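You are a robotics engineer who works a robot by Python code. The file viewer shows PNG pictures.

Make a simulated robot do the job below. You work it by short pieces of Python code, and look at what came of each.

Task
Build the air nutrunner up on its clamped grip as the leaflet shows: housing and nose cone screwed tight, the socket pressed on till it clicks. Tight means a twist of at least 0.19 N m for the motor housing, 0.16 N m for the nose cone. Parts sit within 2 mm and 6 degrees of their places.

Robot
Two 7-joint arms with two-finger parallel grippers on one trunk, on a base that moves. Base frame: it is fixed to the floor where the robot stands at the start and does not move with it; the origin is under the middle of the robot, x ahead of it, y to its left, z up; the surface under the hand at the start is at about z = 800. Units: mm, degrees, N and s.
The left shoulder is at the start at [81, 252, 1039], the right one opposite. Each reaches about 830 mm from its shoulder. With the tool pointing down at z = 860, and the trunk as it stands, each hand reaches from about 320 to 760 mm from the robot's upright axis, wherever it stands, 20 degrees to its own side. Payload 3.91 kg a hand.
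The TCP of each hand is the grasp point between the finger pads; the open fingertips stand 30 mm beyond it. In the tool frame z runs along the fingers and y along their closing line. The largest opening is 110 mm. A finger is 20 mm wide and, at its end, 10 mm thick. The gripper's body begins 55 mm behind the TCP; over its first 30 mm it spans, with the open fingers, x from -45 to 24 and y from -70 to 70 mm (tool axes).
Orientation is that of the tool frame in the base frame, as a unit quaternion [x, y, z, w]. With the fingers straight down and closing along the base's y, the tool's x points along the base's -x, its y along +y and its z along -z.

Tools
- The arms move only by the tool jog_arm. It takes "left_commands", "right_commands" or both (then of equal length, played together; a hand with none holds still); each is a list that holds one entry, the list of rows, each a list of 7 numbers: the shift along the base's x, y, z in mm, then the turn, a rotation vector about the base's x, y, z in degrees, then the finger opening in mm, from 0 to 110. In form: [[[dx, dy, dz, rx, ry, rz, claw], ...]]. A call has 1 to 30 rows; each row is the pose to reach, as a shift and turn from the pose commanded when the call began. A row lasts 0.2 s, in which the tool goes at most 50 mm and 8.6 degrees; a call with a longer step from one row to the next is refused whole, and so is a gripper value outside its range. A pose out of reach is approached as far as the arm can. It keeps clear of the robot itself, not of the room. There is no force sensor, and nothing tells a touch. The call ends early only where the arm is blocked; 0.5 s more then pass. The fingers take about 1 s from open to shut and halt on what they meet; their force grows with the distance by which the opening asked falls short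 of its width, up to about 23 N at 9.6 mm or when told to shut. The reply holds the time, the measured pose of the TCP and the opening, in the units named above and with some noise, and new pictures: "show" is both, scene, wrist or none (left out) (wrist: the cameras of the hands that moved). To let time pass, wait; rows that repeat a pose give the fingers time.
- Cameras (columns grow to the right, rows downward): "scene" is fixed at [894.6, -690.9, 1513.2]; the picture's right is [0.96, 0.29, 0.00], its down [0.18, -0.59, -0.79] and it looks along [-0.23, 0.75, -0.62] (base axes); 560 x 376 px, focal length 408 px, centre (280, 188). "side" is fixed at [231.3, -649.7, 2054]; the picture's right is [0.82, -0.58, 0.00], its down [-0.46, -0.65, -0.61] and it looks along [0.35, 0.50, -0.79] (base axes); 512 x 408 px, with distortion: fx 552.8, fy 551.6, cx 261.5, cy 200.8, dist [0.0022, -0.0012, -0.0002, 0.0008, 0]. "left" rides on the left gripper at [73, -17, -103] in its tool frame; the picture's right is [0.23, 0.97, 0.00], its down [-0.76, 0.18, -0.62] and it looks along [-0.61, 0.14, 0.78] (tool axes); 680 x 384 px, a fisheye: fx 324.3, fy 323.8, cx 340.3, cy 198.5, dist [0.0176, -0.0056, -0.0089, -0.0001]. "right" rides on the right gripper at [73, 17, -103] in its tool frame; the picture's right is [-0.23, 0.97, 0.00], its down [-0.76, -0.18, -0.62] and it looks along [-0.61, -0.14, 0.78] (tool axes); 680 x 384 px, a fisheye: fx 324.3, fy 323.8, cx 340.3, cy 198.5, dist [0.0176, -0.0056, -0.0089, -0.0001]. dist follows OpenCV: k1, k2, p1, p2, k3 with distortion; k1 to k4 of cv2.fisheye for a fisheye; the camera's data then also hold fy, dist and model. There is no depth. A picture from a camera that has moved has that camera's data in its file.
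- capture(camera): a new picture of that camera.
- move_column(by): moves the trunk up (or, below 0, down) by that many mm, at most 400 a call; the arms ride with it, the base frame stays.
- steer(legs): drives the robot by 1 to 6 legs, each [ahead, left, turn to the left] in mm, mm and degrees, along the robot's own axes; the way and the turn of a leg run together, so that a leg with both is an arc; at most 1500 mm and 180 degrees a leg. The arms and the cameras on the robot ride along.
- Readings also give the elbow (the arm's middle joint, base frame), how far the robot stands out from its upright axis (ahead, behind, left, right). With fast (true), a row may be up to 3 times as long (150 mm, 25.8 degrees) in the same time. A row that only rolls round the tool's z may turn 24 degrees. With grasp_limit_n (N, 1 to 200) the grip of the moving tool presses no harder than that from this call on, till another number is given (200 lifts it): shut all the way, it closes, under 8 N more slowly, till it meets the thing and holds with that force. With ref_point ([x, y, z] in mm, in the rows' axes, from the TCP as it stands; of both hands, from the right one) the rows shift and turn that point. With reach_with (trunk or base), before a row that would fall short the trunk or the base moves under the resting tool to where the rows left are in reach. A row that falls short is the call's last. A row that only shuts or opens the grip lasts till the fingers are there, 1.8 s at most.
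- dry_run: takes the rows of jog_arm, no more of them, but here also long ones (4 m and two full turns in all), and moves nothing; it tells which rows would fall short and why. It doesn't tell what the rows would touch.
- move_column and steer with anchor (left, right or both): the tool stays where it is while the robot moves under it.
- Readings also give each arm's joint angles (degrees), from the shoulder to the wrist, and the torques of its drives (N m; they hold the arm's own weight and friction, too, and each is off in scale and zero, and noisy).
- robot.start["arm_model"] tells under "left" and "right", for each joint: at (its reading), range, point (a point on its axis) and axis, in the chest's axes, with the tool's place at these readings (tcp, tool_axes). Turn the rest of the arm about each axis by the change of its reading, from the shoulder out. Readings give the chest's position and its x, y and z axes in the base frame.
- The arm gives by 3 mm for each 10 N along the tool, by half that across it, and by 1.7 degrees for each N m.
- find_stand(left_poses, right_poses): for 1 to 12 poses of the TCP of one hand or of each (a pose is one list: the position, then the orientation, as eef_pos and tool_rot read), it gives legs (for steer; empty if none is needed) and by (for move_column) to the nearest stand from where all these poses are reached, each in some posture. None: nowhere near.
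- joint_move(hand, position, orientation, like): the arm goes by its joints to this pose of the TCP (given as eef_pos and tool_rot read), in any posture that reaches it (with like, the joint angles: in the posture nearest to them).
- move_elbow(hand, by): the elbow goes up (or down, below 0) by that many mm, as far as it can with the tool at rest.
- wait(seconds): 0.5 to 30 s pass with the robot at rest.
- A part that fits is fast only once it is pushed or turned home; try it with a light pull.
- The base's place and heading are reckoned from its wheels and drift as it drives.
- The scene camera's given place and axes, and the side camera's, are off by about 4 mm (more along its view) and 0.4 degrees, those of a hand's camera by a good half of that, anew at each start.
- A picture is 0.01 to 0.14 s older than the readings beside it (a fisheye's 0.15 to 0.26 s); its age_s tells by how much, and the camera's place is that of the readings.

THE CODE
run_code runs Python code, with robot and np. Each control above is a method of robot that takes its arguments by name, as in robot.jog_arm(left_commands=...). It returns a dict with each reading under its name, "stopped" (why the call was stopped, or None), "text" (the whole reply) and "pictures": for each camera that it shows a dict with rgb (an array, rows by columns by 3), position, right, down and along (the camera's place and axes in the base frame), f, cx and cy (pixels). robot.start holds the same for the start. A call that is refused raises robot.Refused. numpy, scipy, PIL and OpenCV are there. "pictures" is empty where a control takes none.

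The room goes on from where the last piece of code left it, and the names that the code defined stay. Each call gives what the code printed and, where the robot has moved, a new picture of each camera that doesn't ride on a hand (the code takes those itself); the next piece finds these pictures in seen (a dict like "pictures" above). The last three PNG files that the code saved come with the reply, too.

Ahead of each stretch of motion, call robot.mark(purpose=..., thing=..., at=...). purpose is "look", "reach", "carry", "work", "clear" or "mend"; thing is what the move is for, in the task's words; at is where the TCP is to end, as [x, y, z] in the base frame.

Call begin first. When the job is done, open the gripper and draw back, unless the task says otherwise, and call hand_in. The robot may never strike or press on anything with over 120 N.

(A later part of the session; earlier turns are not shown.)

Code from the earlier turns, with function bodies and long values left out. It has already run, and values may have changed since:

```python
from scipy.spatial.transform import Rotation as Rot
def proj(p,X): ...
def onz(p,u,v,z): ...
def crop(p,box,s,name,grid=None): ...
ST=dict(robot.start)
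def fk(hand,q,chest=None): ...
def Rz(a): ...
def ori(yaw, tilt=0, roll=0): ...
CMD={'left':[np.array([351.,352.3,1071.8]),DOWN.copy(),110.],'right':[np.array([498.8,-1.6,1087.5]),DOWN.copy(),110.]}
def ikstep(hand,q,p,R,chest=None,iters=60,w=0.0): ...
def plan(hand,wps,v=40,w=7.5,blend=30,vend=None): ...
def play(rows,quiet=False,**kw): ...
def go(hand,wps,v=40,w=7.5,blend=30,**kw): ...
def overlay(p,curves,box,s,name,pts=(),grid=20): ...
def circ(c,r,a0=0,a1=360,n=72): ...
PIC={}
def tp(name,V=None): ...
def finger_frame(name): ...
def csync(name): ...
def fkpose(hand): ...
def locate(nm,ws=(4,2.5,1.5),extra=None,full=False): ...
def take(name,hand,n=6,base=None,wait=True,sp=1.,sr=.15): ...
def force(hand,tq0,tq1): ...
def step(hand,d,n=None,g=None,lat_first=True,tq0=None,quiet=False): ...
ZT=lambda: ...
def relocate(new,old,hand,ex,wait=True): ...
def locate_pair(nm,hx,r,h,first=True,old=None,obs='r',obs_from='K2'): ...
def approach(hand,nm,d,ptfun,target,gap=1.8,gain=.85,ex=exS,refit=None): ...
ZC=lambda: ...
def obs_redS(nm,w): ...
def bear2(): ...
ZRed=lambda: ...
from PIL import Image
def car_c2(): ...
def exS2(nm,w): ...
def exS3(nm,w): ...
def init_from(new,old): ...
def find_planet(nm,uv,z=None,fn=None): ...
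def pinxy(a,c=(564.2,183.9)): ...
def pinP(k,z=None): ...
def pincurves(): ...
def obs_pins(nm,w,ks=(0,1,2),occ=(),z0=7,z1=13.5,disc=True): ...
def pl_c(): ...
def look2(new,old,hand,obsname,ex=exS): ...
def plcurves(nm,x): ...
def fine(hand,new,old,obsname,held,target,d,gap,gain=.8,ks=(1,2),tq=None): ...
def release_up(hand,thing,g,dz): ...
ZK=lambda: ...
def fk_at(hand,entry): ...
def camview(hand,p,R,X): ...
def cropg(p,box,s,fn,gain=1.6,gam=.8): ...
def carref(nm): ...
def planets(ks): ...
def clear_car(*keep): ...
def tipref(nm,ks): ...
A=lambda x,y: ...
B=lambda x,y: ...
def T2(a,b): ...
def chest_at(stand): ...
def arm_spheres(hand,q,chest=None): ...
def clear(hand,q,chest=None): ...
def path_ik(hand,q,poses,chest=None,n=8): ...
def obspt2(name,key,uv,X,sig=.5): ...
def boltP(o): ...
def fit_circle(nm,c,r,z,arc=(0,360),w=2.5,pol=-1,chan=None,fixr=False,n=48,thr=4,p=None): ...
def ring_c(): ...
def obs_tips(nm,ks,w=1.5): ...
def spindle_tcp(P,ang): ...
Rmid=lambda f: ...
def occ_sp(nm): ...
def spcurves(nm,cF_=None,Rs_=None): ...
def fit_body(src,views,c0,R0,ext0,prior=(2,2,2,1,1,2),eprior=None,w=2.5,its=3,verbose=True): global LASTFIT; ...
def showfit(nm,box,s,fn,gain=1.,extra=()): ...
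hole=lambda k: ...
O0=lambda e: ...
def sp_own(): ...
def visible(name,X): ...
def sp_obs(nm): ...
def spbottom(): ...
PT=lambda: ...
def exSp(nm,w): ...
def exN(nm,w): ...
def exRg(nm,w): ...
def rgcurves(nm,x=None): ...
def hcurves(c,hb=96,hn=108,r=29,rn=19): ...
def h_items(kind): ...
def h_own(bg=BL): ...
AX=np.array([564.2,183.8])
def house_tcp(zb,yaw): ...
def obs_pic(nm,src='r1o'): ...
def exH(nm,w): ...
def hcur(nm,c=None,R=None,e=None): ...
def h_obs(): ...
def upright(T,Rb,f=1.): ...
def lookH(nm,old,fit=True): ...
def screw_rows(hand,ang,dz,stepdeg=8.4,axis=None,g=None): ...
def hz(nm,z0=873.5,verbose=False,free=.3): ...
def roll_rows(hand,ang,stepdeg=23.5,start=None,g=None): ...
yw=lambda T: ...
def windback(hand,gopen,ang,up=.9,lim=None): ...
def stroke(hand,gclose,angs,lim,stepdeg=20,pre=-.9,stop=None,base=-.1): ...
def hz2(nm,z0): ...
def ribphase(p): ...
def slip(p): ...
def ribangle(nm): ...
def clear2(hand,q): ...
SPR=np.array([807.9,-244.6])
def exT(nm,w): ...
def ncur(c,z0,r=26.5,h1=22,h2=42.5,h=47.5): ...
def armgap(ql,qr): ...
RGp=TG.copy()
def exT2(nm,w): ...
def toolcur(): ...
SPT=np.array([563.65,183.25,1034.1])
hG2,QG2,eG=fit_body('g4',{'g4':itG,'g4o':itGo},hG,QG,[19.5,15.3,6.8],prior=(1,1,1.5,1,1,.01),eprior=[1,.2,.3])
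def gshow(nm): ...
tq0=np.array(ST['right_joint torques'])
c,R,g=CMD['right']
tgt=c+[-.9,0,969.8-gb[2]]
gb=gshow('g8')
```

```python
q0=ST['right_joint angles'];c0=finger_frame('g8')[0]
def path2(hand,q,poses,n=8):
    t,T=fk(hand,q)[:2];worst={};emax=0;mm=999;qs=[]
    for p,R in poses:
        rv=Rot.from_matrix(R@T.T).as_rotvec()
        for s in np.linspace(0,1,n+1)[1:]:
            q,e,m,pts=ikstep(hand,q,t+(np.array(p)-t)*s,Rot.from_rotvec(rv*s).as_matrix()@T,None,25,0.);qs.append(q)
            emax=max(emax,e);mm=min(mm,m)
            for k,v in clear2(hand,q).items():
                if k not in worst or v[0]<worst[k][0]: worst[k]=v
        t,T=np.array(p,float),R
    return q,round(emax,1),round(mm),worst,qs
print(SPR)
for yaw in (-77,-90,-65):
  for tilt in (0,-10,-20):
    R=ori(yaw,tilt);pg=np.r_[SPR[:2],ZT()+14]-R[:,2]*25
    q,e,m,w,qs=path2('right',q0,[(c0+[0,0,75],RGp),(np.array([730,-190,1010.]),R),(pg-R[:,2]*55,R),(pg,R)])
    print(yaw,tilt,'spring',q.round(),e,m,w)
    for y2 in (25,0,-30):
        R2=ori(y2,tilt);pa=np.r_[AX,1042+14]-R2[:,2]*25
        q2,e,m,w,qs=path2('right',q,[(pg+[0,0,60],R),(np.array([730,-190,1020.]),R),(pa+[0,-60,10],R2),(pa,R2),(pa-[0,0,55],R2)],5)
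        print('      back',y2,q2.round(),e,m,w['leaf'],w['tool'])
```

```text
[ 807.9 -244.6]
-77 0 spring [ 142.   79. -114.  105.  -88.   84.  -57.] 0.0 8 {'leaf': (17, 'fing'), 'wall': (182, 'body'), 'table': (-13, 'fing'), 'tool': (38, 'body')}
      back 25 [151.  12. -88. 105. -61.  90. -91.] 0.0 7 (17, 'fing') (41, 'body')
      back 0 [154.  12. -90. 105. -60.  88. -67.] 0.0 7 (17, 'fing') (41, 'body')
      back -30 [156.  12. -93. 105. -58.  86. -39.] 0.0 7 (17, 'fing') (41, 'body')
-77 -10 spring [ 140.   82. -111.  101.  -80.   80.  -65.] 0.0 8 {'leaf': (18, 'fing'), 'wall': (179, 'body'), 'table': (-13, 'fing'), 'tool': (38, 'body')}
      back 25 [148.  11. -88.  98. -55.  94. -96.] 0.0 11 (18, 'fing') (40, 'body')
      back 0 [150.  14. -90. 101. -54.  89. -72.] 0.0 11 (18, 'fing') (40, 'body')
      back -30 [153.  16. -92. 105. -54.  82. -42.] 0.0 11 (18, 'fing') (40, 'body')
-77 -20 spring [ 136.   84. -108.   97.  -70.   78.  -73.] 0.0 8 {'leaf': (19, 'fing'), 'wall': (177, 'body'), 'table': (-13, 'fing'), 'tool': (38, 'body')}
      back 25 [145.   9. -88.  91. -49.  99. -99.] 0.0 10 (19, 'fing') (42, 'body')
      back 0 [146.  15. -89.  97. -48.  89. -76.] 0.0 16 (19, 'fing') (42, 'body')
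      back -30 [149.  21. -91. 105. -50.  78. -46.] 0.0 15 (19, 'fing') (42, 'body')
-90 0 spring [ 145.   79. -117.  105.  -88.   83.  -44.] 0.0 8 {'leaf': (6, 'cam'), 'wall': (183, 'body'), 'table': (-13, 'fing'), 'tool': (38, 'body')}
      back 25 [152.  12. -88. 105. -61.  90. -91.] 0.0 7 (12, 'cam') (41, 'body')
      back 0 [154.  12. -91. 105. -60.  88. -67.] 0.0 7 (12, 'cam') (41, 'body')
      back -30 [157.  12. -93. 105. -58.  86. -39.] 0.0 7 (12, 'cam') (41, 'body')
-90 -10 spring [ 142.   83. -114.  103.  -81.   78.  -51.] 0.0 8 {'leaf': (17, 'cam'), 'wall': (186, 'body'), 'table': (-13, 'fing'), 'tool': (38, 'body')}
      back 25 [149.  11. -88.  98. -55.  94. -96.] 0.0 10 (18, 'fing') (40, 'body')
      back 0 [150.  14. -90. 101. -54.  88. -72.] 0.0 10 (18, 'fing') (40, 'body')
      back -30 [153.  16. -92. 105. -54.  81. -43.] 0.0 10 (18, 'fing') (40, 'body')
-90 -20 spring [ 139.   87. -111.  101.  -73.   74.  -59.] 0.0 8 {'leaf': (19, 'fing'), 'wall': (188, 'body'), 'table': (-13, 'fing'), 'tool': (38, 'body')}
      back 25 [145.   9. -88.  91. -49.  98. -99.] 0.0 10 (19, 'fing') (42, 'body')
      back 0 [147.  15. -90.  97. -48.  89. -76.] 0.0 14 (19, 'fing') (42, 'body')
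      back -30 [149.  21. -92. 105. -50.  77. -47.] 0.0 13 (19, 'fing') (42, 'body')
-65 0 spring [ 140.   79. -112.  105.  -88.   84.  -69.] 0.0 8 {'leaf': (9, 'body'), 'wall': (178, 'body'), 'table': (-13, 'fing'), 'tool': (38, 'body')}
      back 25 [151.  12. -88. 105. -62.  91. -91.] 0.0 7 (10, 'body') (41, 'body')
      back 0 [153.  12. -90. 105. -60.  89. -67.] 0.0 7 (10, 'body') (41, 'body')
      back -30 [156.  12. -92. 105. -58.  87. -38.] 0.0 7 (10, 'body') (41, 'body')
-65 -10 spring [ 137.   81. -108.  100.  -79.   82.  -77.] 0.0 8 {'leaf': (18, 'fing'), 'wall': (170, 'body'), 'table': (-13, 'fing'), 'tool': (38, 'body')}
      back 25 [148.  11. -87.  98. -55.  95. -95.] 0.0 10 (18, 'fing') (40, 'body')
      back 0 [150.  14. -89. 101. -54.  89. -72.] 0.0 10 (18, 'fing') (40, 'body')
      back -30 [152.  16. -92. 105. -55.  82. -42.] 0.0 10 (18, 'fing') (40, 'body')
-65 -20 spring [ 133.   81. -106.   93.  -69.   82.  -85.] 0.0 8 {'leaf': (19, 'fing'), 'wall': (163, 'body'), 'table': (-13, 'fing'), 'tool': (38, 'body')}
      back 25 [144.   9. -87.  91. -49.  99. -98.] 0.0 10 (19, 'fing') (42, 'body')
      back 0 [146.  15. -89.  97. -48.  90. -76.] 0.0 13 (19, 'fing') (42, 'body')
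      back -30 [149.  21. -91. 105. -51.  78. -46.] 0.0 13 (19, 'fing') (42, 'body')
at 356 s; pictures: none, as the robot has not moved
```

```python
csync('g8')
m,F=step('right',[.4,0,-2.0],n=2,tq0=tq0)
c,R,g=CMD['right']
robot.mark(purpose='clear',thing='green clutch piece',at=(c+[0,0,78]).round(1).tolist())
play({'right':[(c,R,34),(c,R,42),(c+[1,0,14],R,44),(c+[2,0,45],R,44),(c+[4,-3,78],R,44)]})
RS=ori(-77,-20);pgS=np.r_[SPR[:2],ZT()+15]-RS[:,2]*24.5
robot.mark(purpose='reach',thing='yellow spring',at=pgS.round(1).tolist())
wps=[(c+[30,-70,82],ori(5,-20),42),(np.array([730,-200,1015.]),RS,42),(pgS-RS[:,2]*55,RS,42)]
rows=plan('right',wps,v=42,blend=50);print(len(rows))
q,e,mm,w,qs=path2('right',ST['right_joint angles'],[(r[0],r[1]) for r in rows],1);print(e,mm,w)
if e<1 and w['leaf'][0]>15:
    play({'right':rows})
    take('p1','right');obs_pic('p1o','g4o')
    Image.fromarray(PIC['p1']['rgb']).resize((1360,768),Image.BICUBIC).save('a.png')
    overlay(cropg(tp('p1o'),0,0,0,1.4),[circ(np.r_[AX,967.6+19.5],15.3),circ(np.r_[AX,975.6],21),circ(SPT,3.7,n=24)],(510,185,610,295),9,'c.png')
```

```text
asked [0.4, 0.0, -2.0] moved [0.81, 0.42, -2.57] force [ 1.3 -1.1  0.3]
right t 358.2 pos [ 577.3  185.2 1086.6] meas-cmd [0.25, 0.4, -2.05] drot [-0.29, 0.2, 0.01] open 44.1 q [148.0, 8.0, -82.0, 84.0, -46.0, 107.0, -99.0]
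19
0.0 10 {'leaf': (40, 'fing'), 'wall': (177, 'body'), 'table': (39, 'fing'), 'tool': (105, 'body')}
right t 362.6 pos [ 814.8 -273.9  888.9] meas-cmd [0.78, -2.81, -1.22] drot [-0.11, 0.24, 0.07] open 42.5 q [134.0, 85.0, -97.0, 94.0, -70.0, 88.0, -73.0]
at 363 s; pictures: scene, side, a.png, c.png
```

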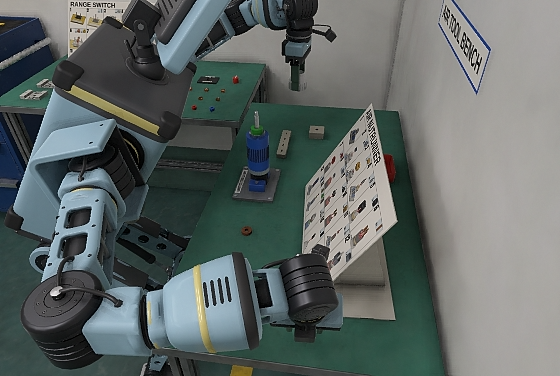

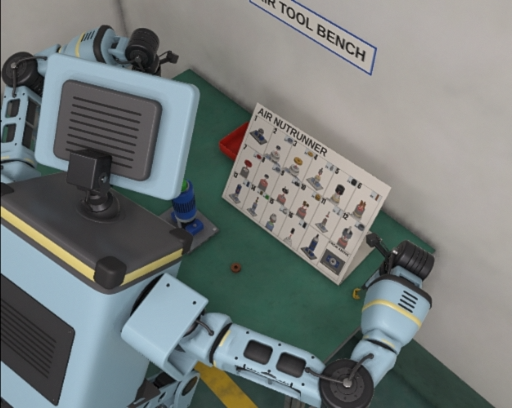

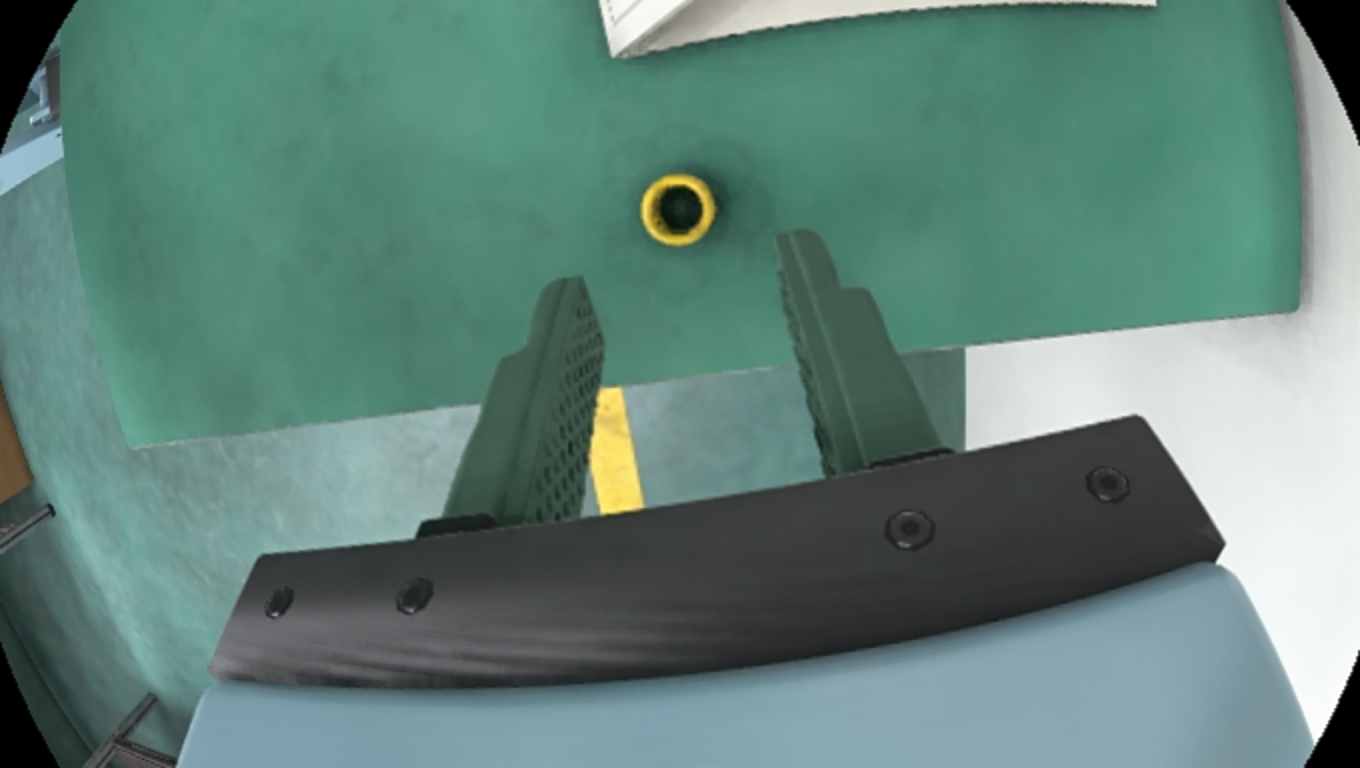

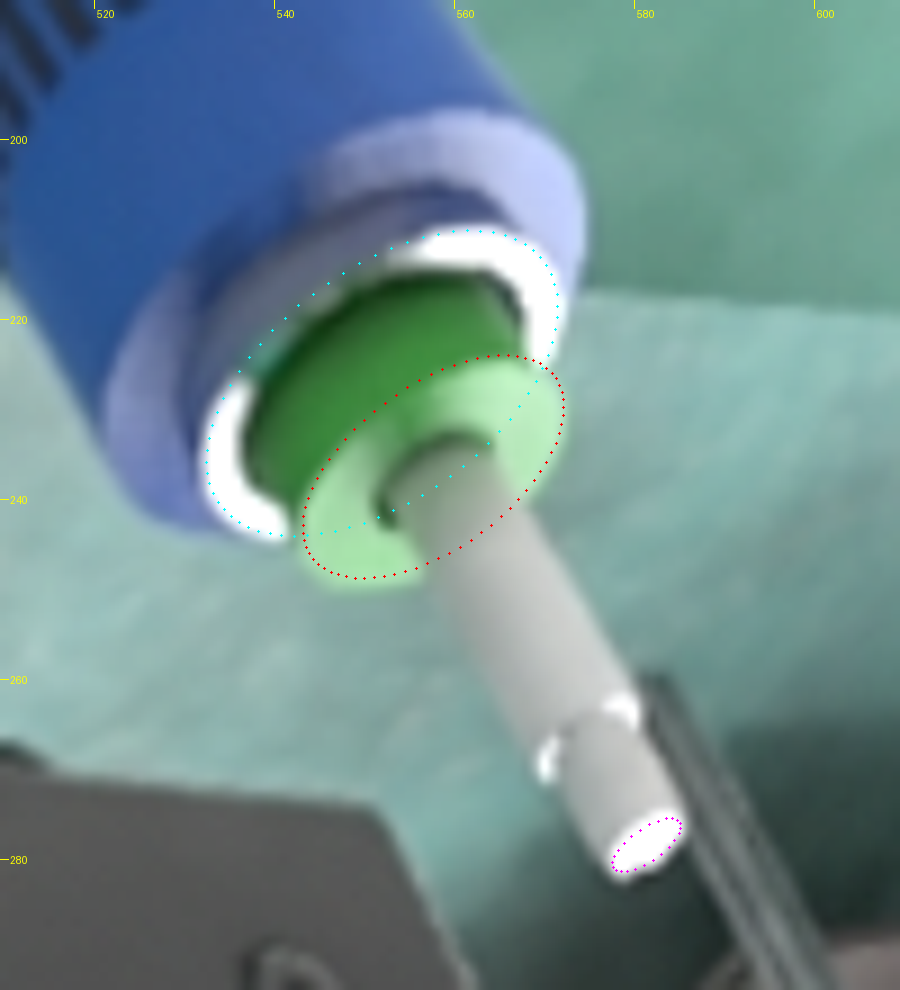

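```python
init_from('p1','g3');t,T=finger_frame('p1');print(t,PIC['p1']['fk'][0]);PIC['p1']['novis']=True
u=proj(tp('p1'),np.r_[SPR,821]);print(u)
s0=onz(tp('p1'),339,105,821)
so=fit_circle('p1',s0,11,821,chan=(-1,0,0));si=fit_circle('p1',s0,8,821,chan=(1,0,0));print(so,si)
overlay(tp('p1'),[circ(np.r_[so[0][:2],821],so[0][2]),circ(np.r_[so[0][:2],821],8),circ(np.r_[so[0][:2],800.4],8)],(305,70,375,140),14,'a.png')
print(onz(tp('p1'),307,29,800.4))
```

```text
[ 813.6 -271.3  888.4] [ 815.  -272.9  887.7]
[341.2 104.2]
(array([ 806.2, -244.9,    9.9]), 46, 0.37) (array([ 805.9, -245. ,    7.7]), 44, 0.42)
[ 784.5 -197.2  800.4]
at 363 s; pictures: a.png
```

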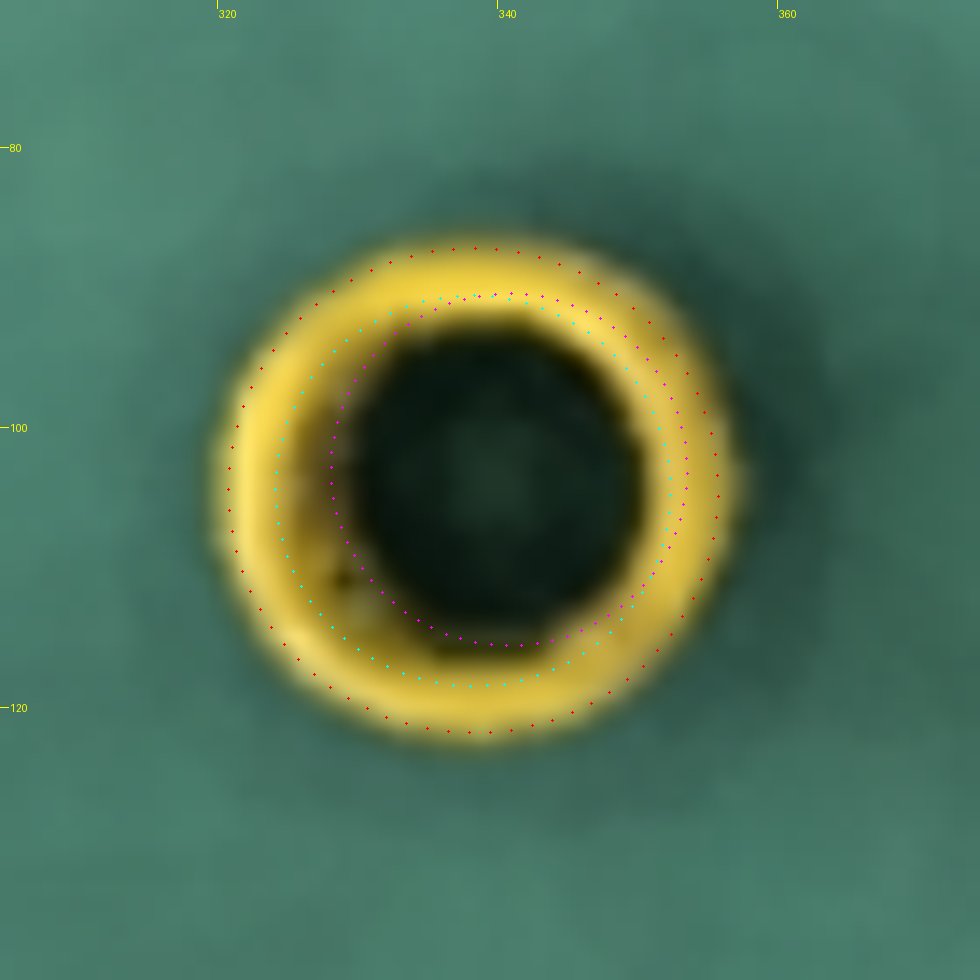

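```python
SPc=(so[0][:2]+si[0][:2])/2
csync('p1');pgS=np.r_[SPc,ZT()+15.3]-RS[:,2]*24.5
robot.mark(purpose='reach',thing='yellow spring',at=pgS.round(1).tolist())
go('right',[(pgS,RS,36)],v=26)
relocate('p2','p1','right',None);PIC['p2']['novis']=True
so=fit_circle('p2',np.r_[SPc,0],10,821,chan=(-1,0,0));si=fit_circle('p2',np.r_[SPc,0],7.5,821,chan=(1,0,0));print(so,si)
t,T=finger_frame('p2');print(t,pgS,'top in tool',(np.r_[so[0][:2],821]-t)@T,'planned',(np.r_[SPc,821]-pgS)@RS)
overlay(tp('p2'),[circ(np.r_[so[0][:2],821],so[0][2]),circ(np.r_[so[0][:2],821],7),circ(np.r_[so[0][:2],800.4],7)],(270,90,420,210),7,'a.png')
```

```text
right t 364.1 pos [ 808.7 -252.7  837.5] meas-cmd [0.77, 0.39, -1.23] drot [0.31, 0.19, 0.14] open 36.3 q [128.0, 84.0, -99.0, 97.0, -71.0, 79.0, -72.0]
(array([ 806.7, -244.2,   10. ]), 44, 0.71) (array([ 806.8, -243.9,    7.6]), 45, 0.55)
[ 808.1 -250.5  838.8] [ 807.9 -253.1  838.7] top in tool [ 0.   0.1 18.9] planned [ 1.8 -0.  19.5]
at 365 s; pictures: scene, side, a.png
```

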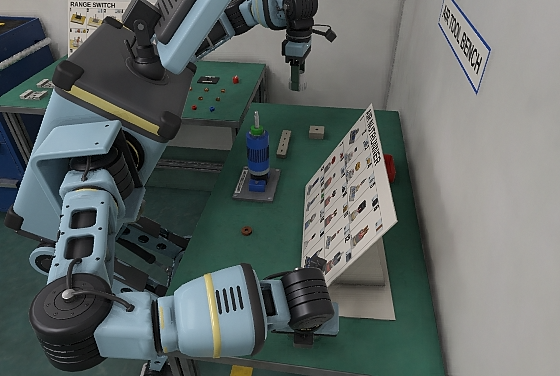

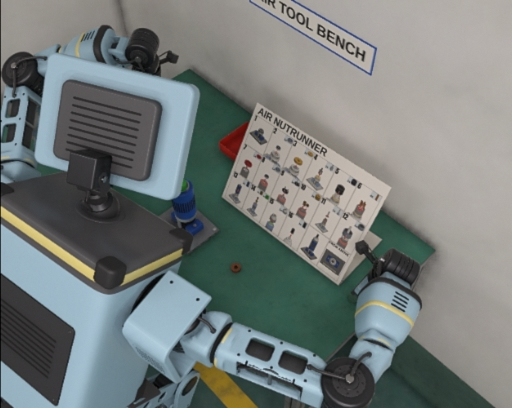

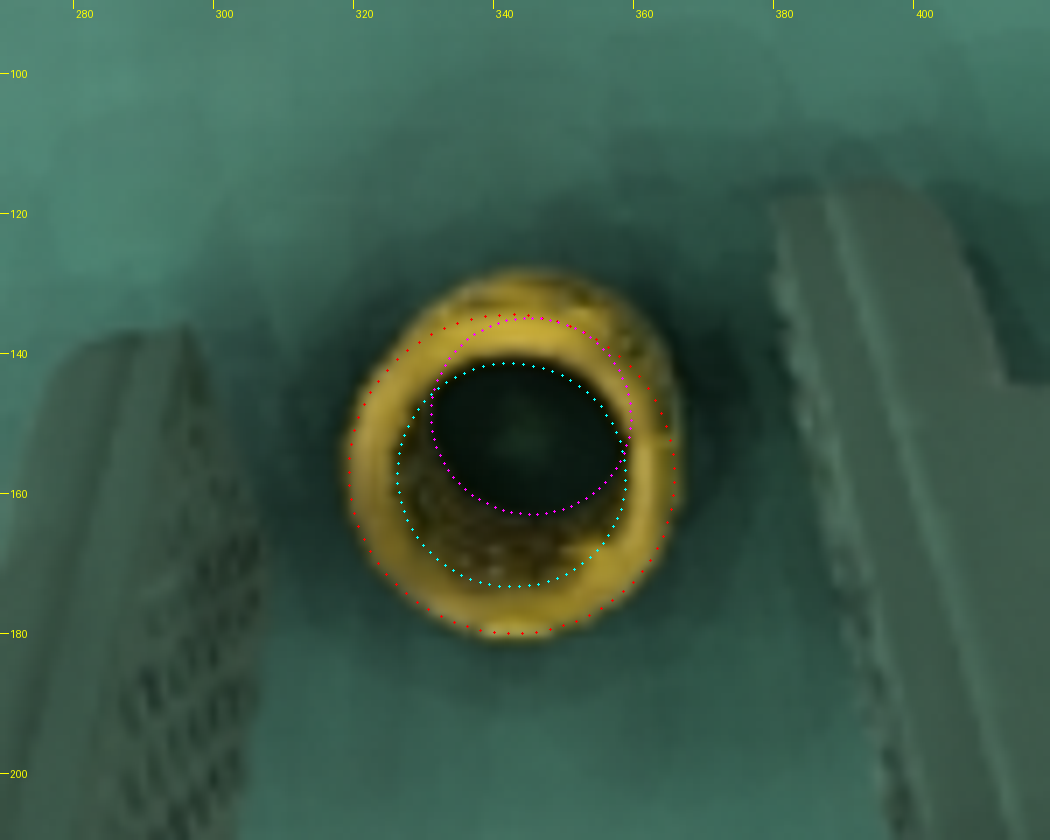

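```python
csync('p2');c,R,g=CMD['right']
play({'right':[(c,R,24),(c,R,9)]})
relocate('p3','p2','right',None);PIC['p3']['novis']=True
so=fit_circle('p3',np.r_[so[0][:2],0],10,821,chan=(-1,0,0),arc=(70,290));si=fit_circle('p3',np.r_[so[0][:2],0],7.5,821,chan=(1,0,0));print(so,si,ST['right_opening'])
t,T=finger_frame('p3');hS=(np.r_[(so[0][:2]+si[0][:2])/2,ZT()]-t)@T;QS=T.T.copy();print(hS)
overlay(tp('p3'),[circ(np.r_[so[0][:2],821],so[0][2]),circ(np.r_[so[0][:2],821],7),circ(np.r_[so[0][:2],800.4],7)],(290,110,400,200),9,'c.png')
if 17<ST['right_opening']<23:
    csync('p3');RSp=Rz(97)@T;pA=np.r_[SPT[:2],1043.5]-RSp@hS
    robot.mark(purpose='carry',thing='yellow spring onto the spindle',at=(pA-[0,0,54]).round(1).tolist())
    wps=[(t+[1,-12,60],T,9),(np.array([735,-205,1015.]),T,9),(pA+[22,-85,6],Rz(85)@T,9),(pA,RSp,9)]
    rows=plan('right',wps,v=42,blend=50);print(len(rows))
    q,e,mm,w,qs=path2('right',ST['right_joint angles'],[(r[0],r[1]) for r in rows],1);print(e,mm,w,min(armgap(ST['left_joint angles'],q) for q in qs))
    if e<1 and w['leaf'][0]>12:
        play({'right':rows})
        take('p4','right');obs_pic('p4o','g4o')
        Image.fromarray(PIC['p4']['rgb']).resize((1360,768),Image.BICUBIC).save('a.png')
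        crop(cropg(PIC['p4o'],0,0,0,1.4),(520,210,640,340),7,'b.png',10)
```

```text
right t 365.3 pos [ 808.6 -252.9  837.7] meas-cmd [0.53, -2.44, -1.06] drot [0.34, 0.27, -0.18] open 20.9 q [128.0, 84.0, -99.0, 97.0, -71.0, 79.0, -72.0]
(array([ 806.4, -244.4,   10. ]), 33, 0.55) (array([ 806.6, -243.6,    7.5]), 42, 0.5) 20.9
[-6.8 -0.  38.3]
20
0.0 9 {'leaf': (23, 'fing'), 'wall': (180, 'body'), 'table': (12, 'fing'), 'tool': (96, 'body')} (45, 'body', 'body')
right t 370.3 pos [ 569.7  182.5 1081.1] meas-cmd [-0.2, -3.07, -0.75] drot [-0.41, 0.56, -0.41] open 20.9 q [147.0, 9.0, -81.0, 87.0, -46.0, 105.0, -92.0]
at 371 s; pictures: scene, side, c.png, a.png, b.png
```

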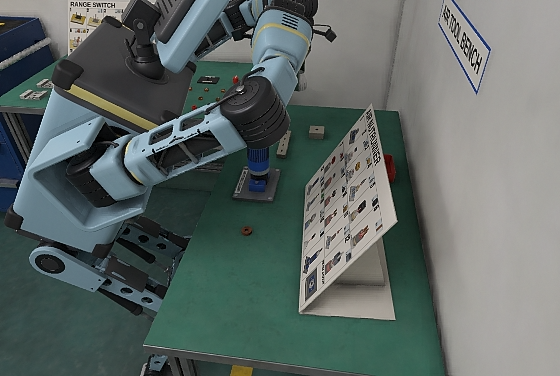

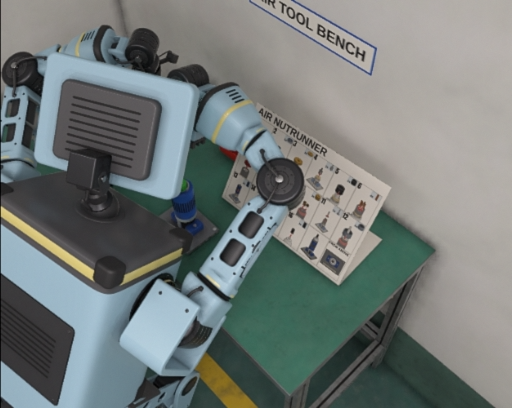

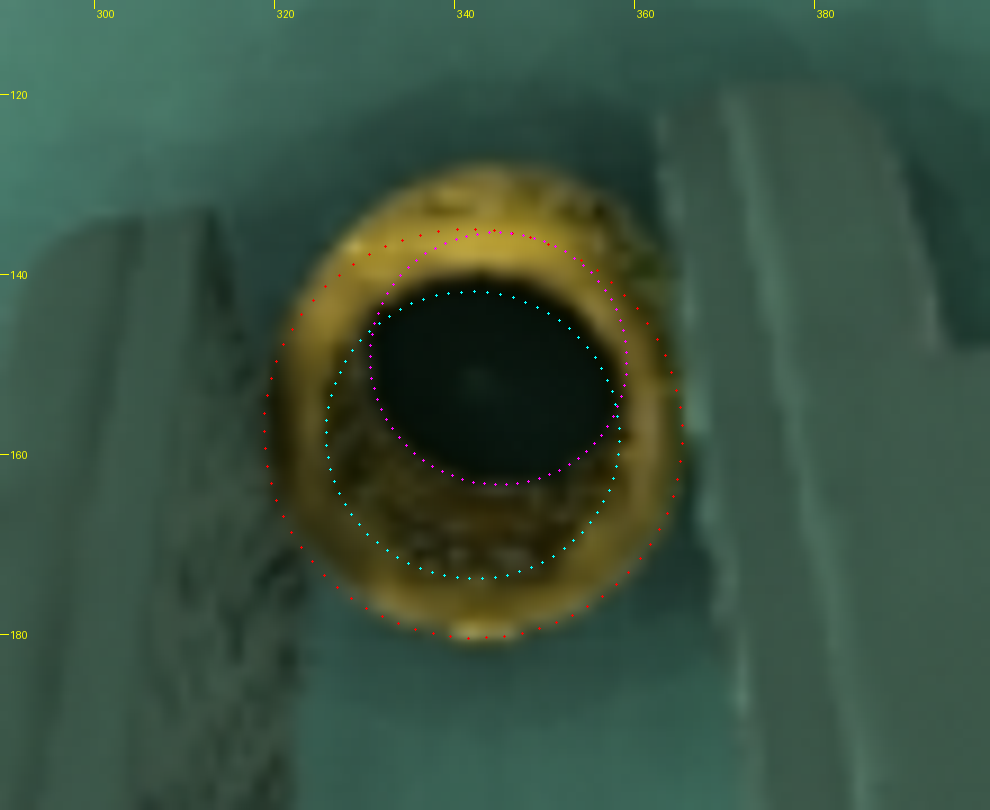

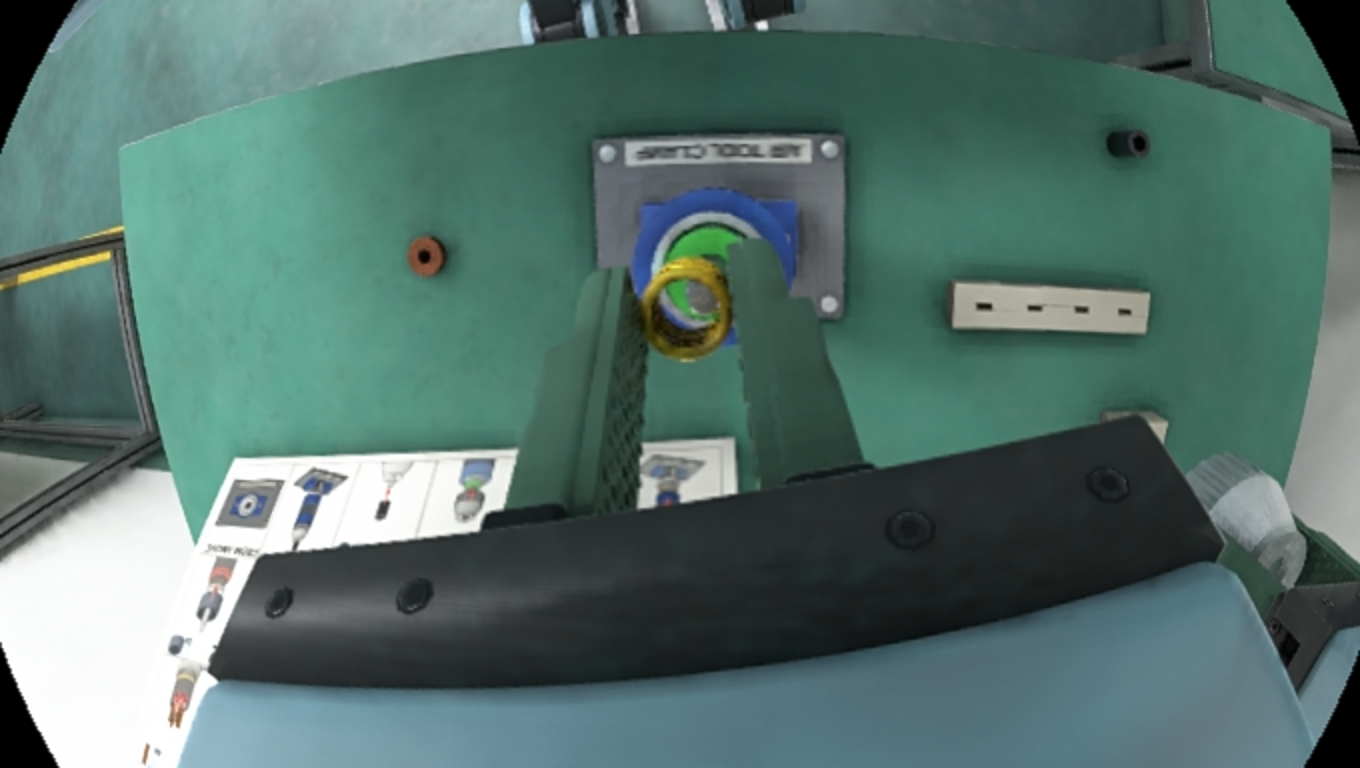

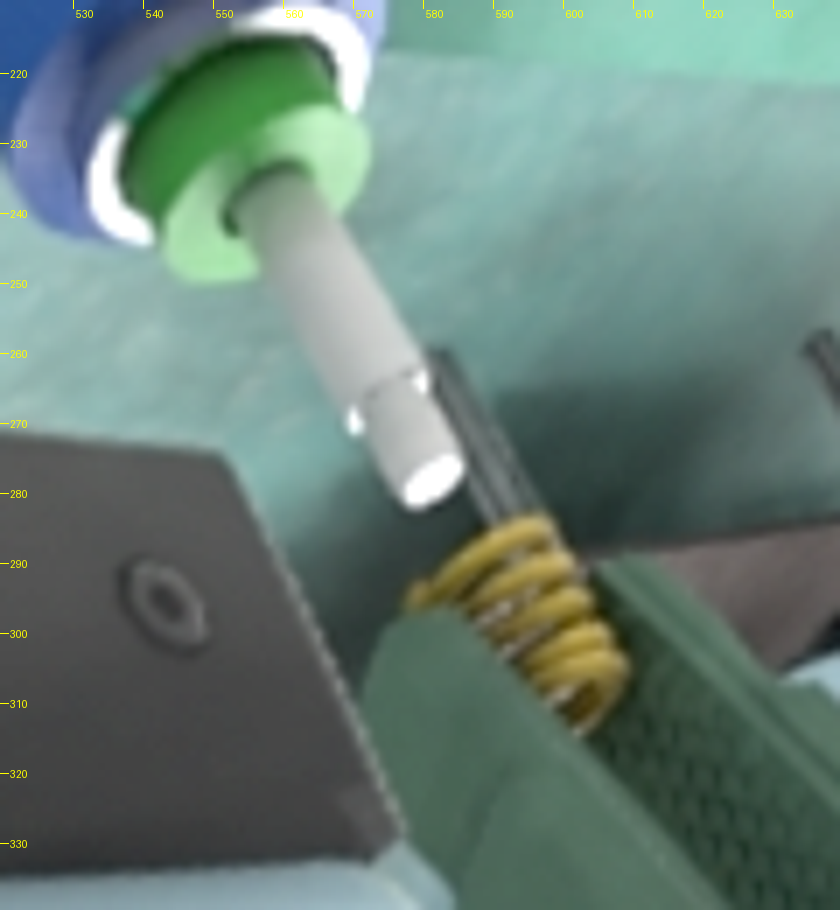

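```python
init_from('p4','g4');locate('p4',extra=exT2);t,T=finger_frame('p4');print(t,PIC['p4']['fk'][0])
def sshow(nm):
    t,T=finger_frame(nm);gb=t+T@hS;ax=T@QS[:,2];print(gb.round(2).tolist(),ax.round(3).tolist(),'to spindle',(SPT-gb).round(2).tolist())
    gc=[circ(gb,10.4),circ(gb+ax*20.6,10.4),circ(gb,7,n=36),circ(gb+ax*20.6,7,n=36),circ(SPT,3.7,n=24),circ(SPT-[0,0,12.6],6,n=24)]
    overlay(tp(nm),gc,(305,110,385,190),12,'a.png');u=proj(tp(nm+'o'),gb+ax*4).astype(int);overlay(cropg(tp(nm+'o'),0,0,0,1.4),gc,(u[0]-40,u[1]-40,u[0]+40,u[1]+40),11,'c.png');return gb
gb=sshow('p4')
```

```text
[ 568.8  182.5 1083.6] [ 569.8  182.3 1082.9]
[562.19, 180.22, 1045.34] [0.008, 0.001, 1.0] to spindle [1.46, 3.03, -11.24]
at 371 s; pictures: a.png, c.png
```

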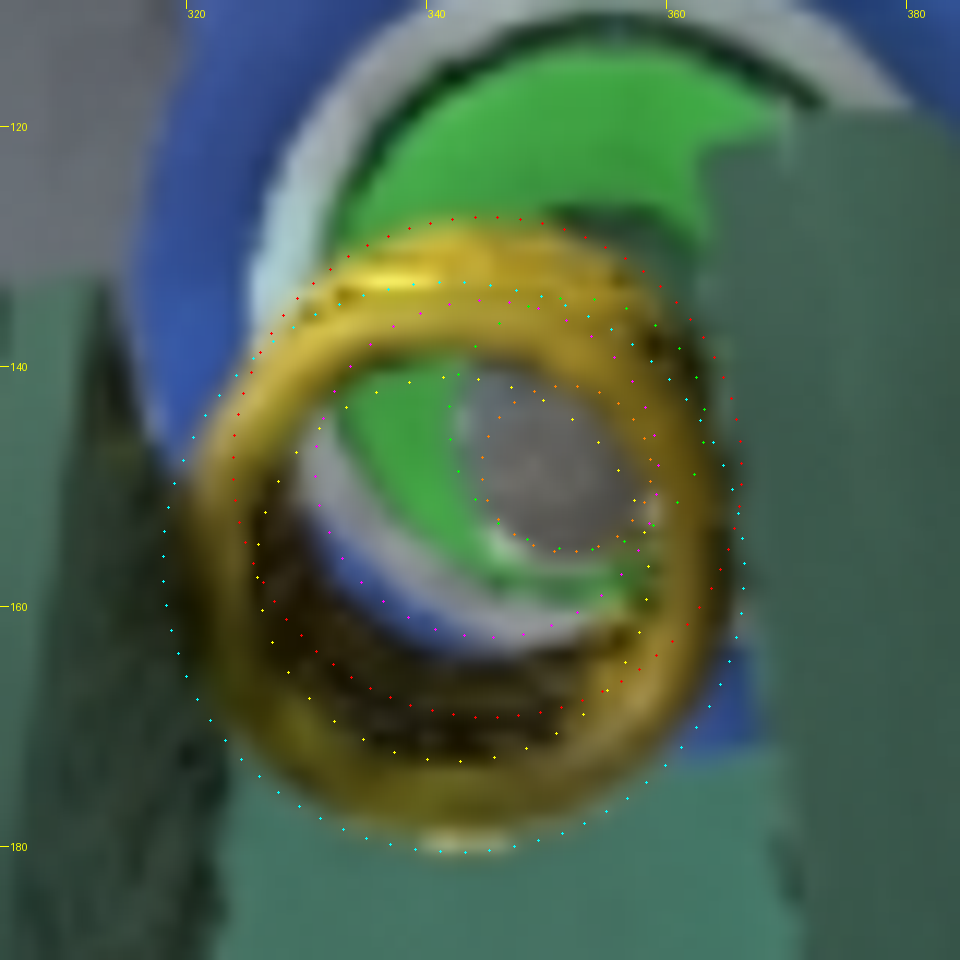

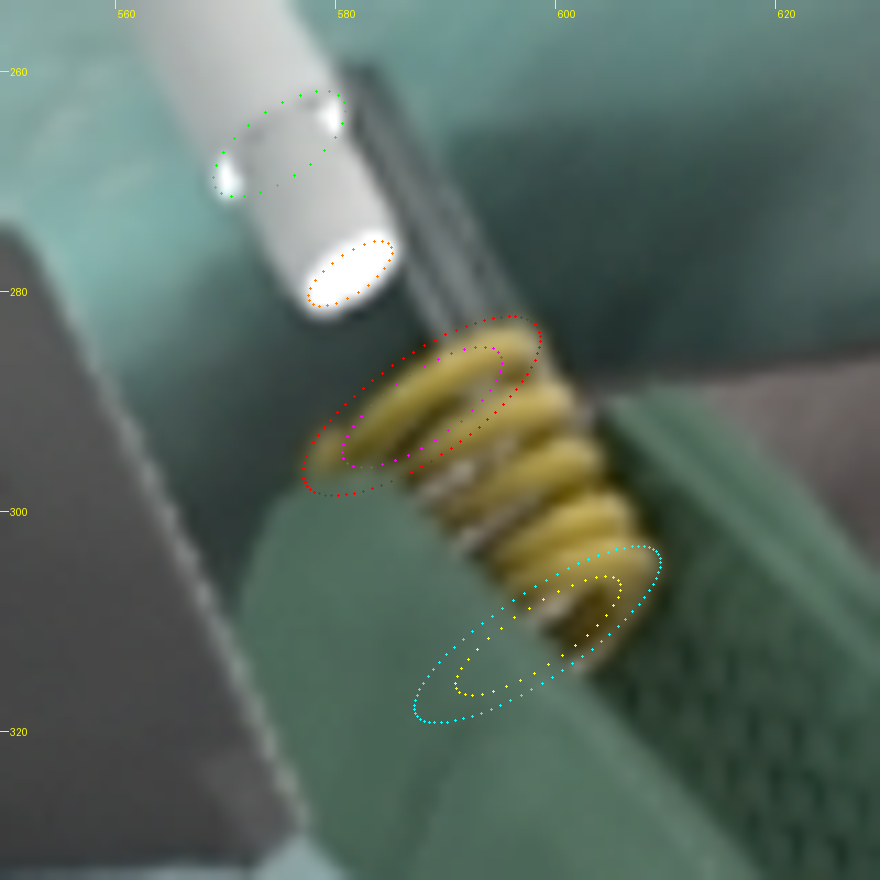

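```python
csync('p4');tq0=np.array(ST['right_joint torques'])
step('right',[1.3,2.45,-10.5],n=3,tq0=tq0)
relocate('p5','p4','right',exT2);obs_pic('p5o','g4o');gb=sshow('p5')
```

```text
asked [1.3, 2.45, -10.5] moved [2.65, 3.47, -10.61] force [ 0.8 -0.7  0.8]
vision [  2.44   3.6  -10.95] fk [  2.6    3.38 -11.14] read [  2.5   2.9 -10.8] cam [  2.7   4.6 -11.4] cmd [ 0.17 -0.58 -8.71]
[564.63, 183.79, 1034.4] [0.008, 0.002, 1.0] to spindle [-0.98, -0.54, -0.3]
at 372 s; pictures: scene, side, a.png, c.png
```

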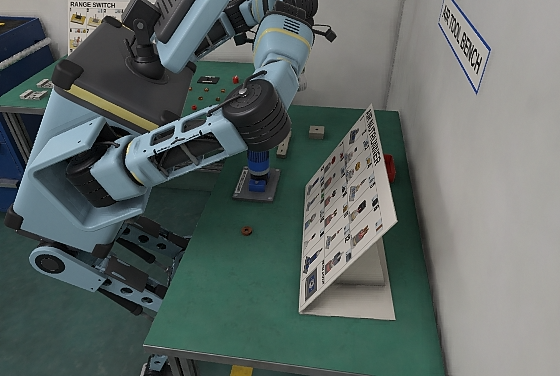

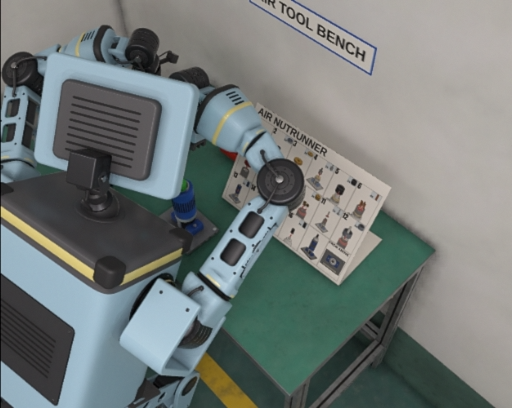

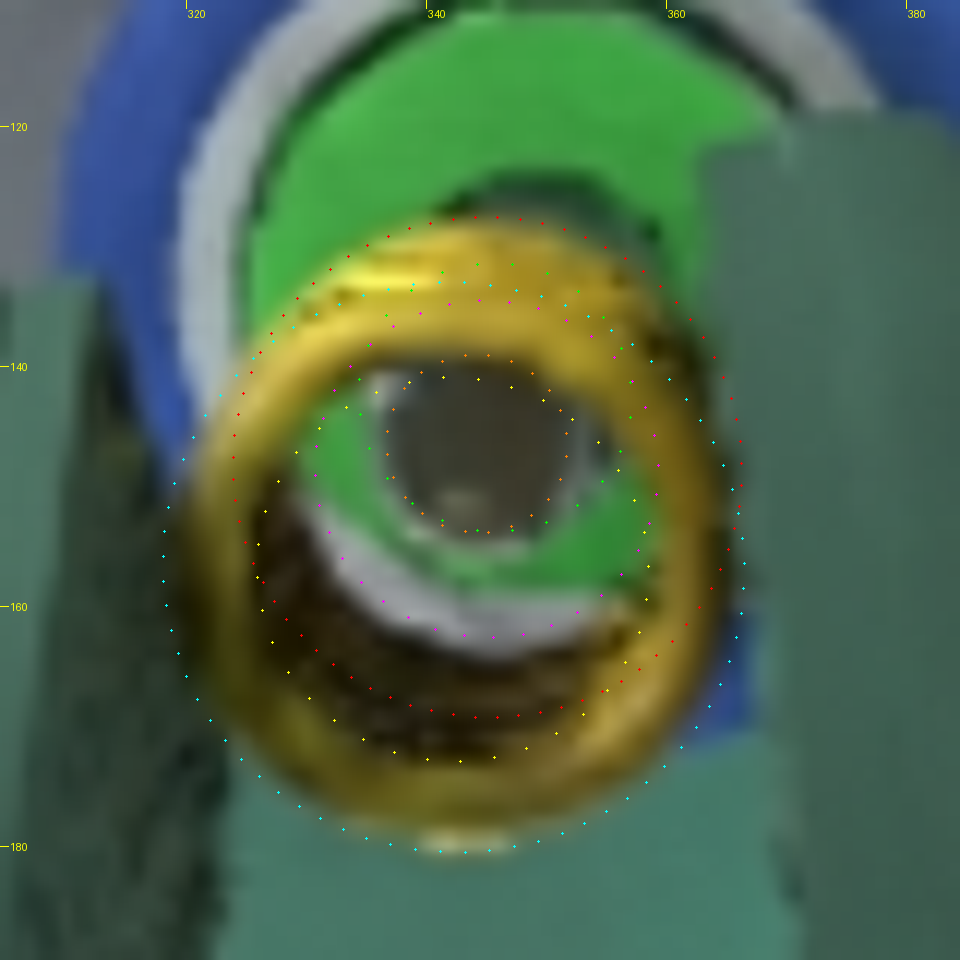

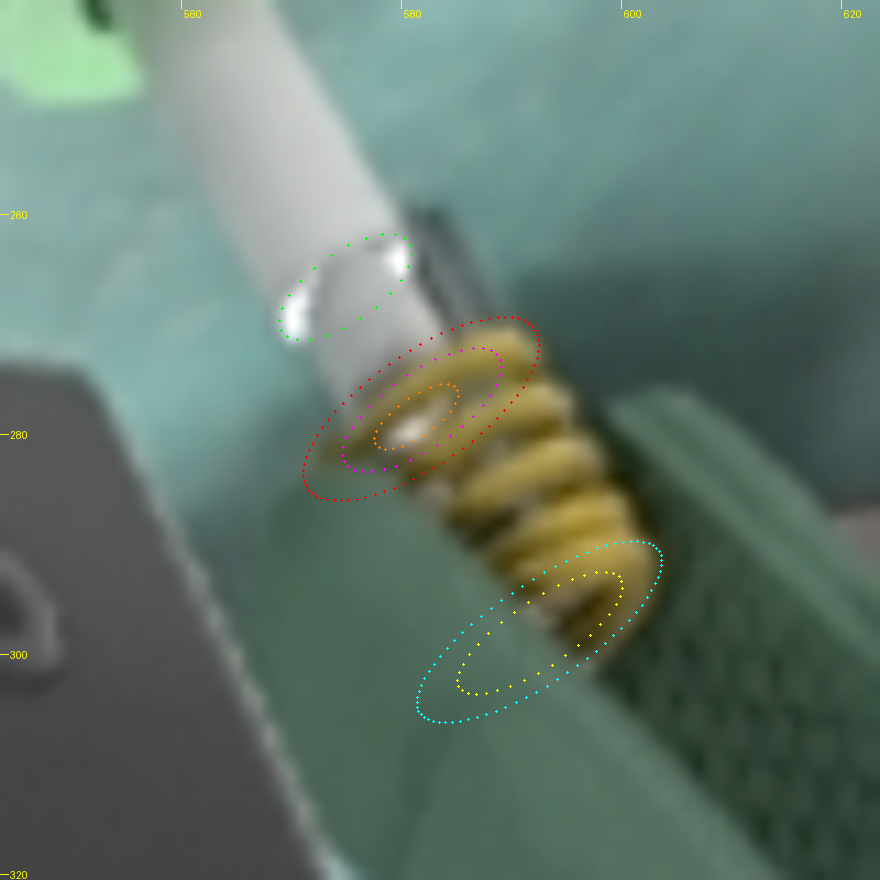

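```python
csync('p5');z0=fkpose('right')[0][2]
m,F=step('right',[-.3,-.2,-17.5],n=4,tq0=tq0)
if F[2]<3 and m[2]<-16.5:
    m2,F=step('right',[0,0,989.8-gb[2]+17.5],n=4,tq0=tq0)
relocate('p6','p5','right',exT2);obs_pic('p6o','g4o');gb=sshow('p6')
```

```text
asked [-0.3, -0.2, -17.5] moved [0.88, 0.01, -16.75] force [ 0.8 -0.2 -0.2]
asked [0.0, 0.0, -27.1] moved [-0.41, 0.17, -27.15] force [1.6 0.3 0.3]
vision [  0.2    0.31 -43.83] fk [  0.48   0.18 -43.88] read [  0.9   1.3 -42.4] cam [  0.1  -0.5 -43.2] cmd [  0.84   0.95 -45.05]
[564.8, 184.06, 990.57] [0.009, 0.003, 1.0] to spindle [-1.15, -0.81, 43.53]
at 375 s; pictures: scene, side, a.png, c.png
```

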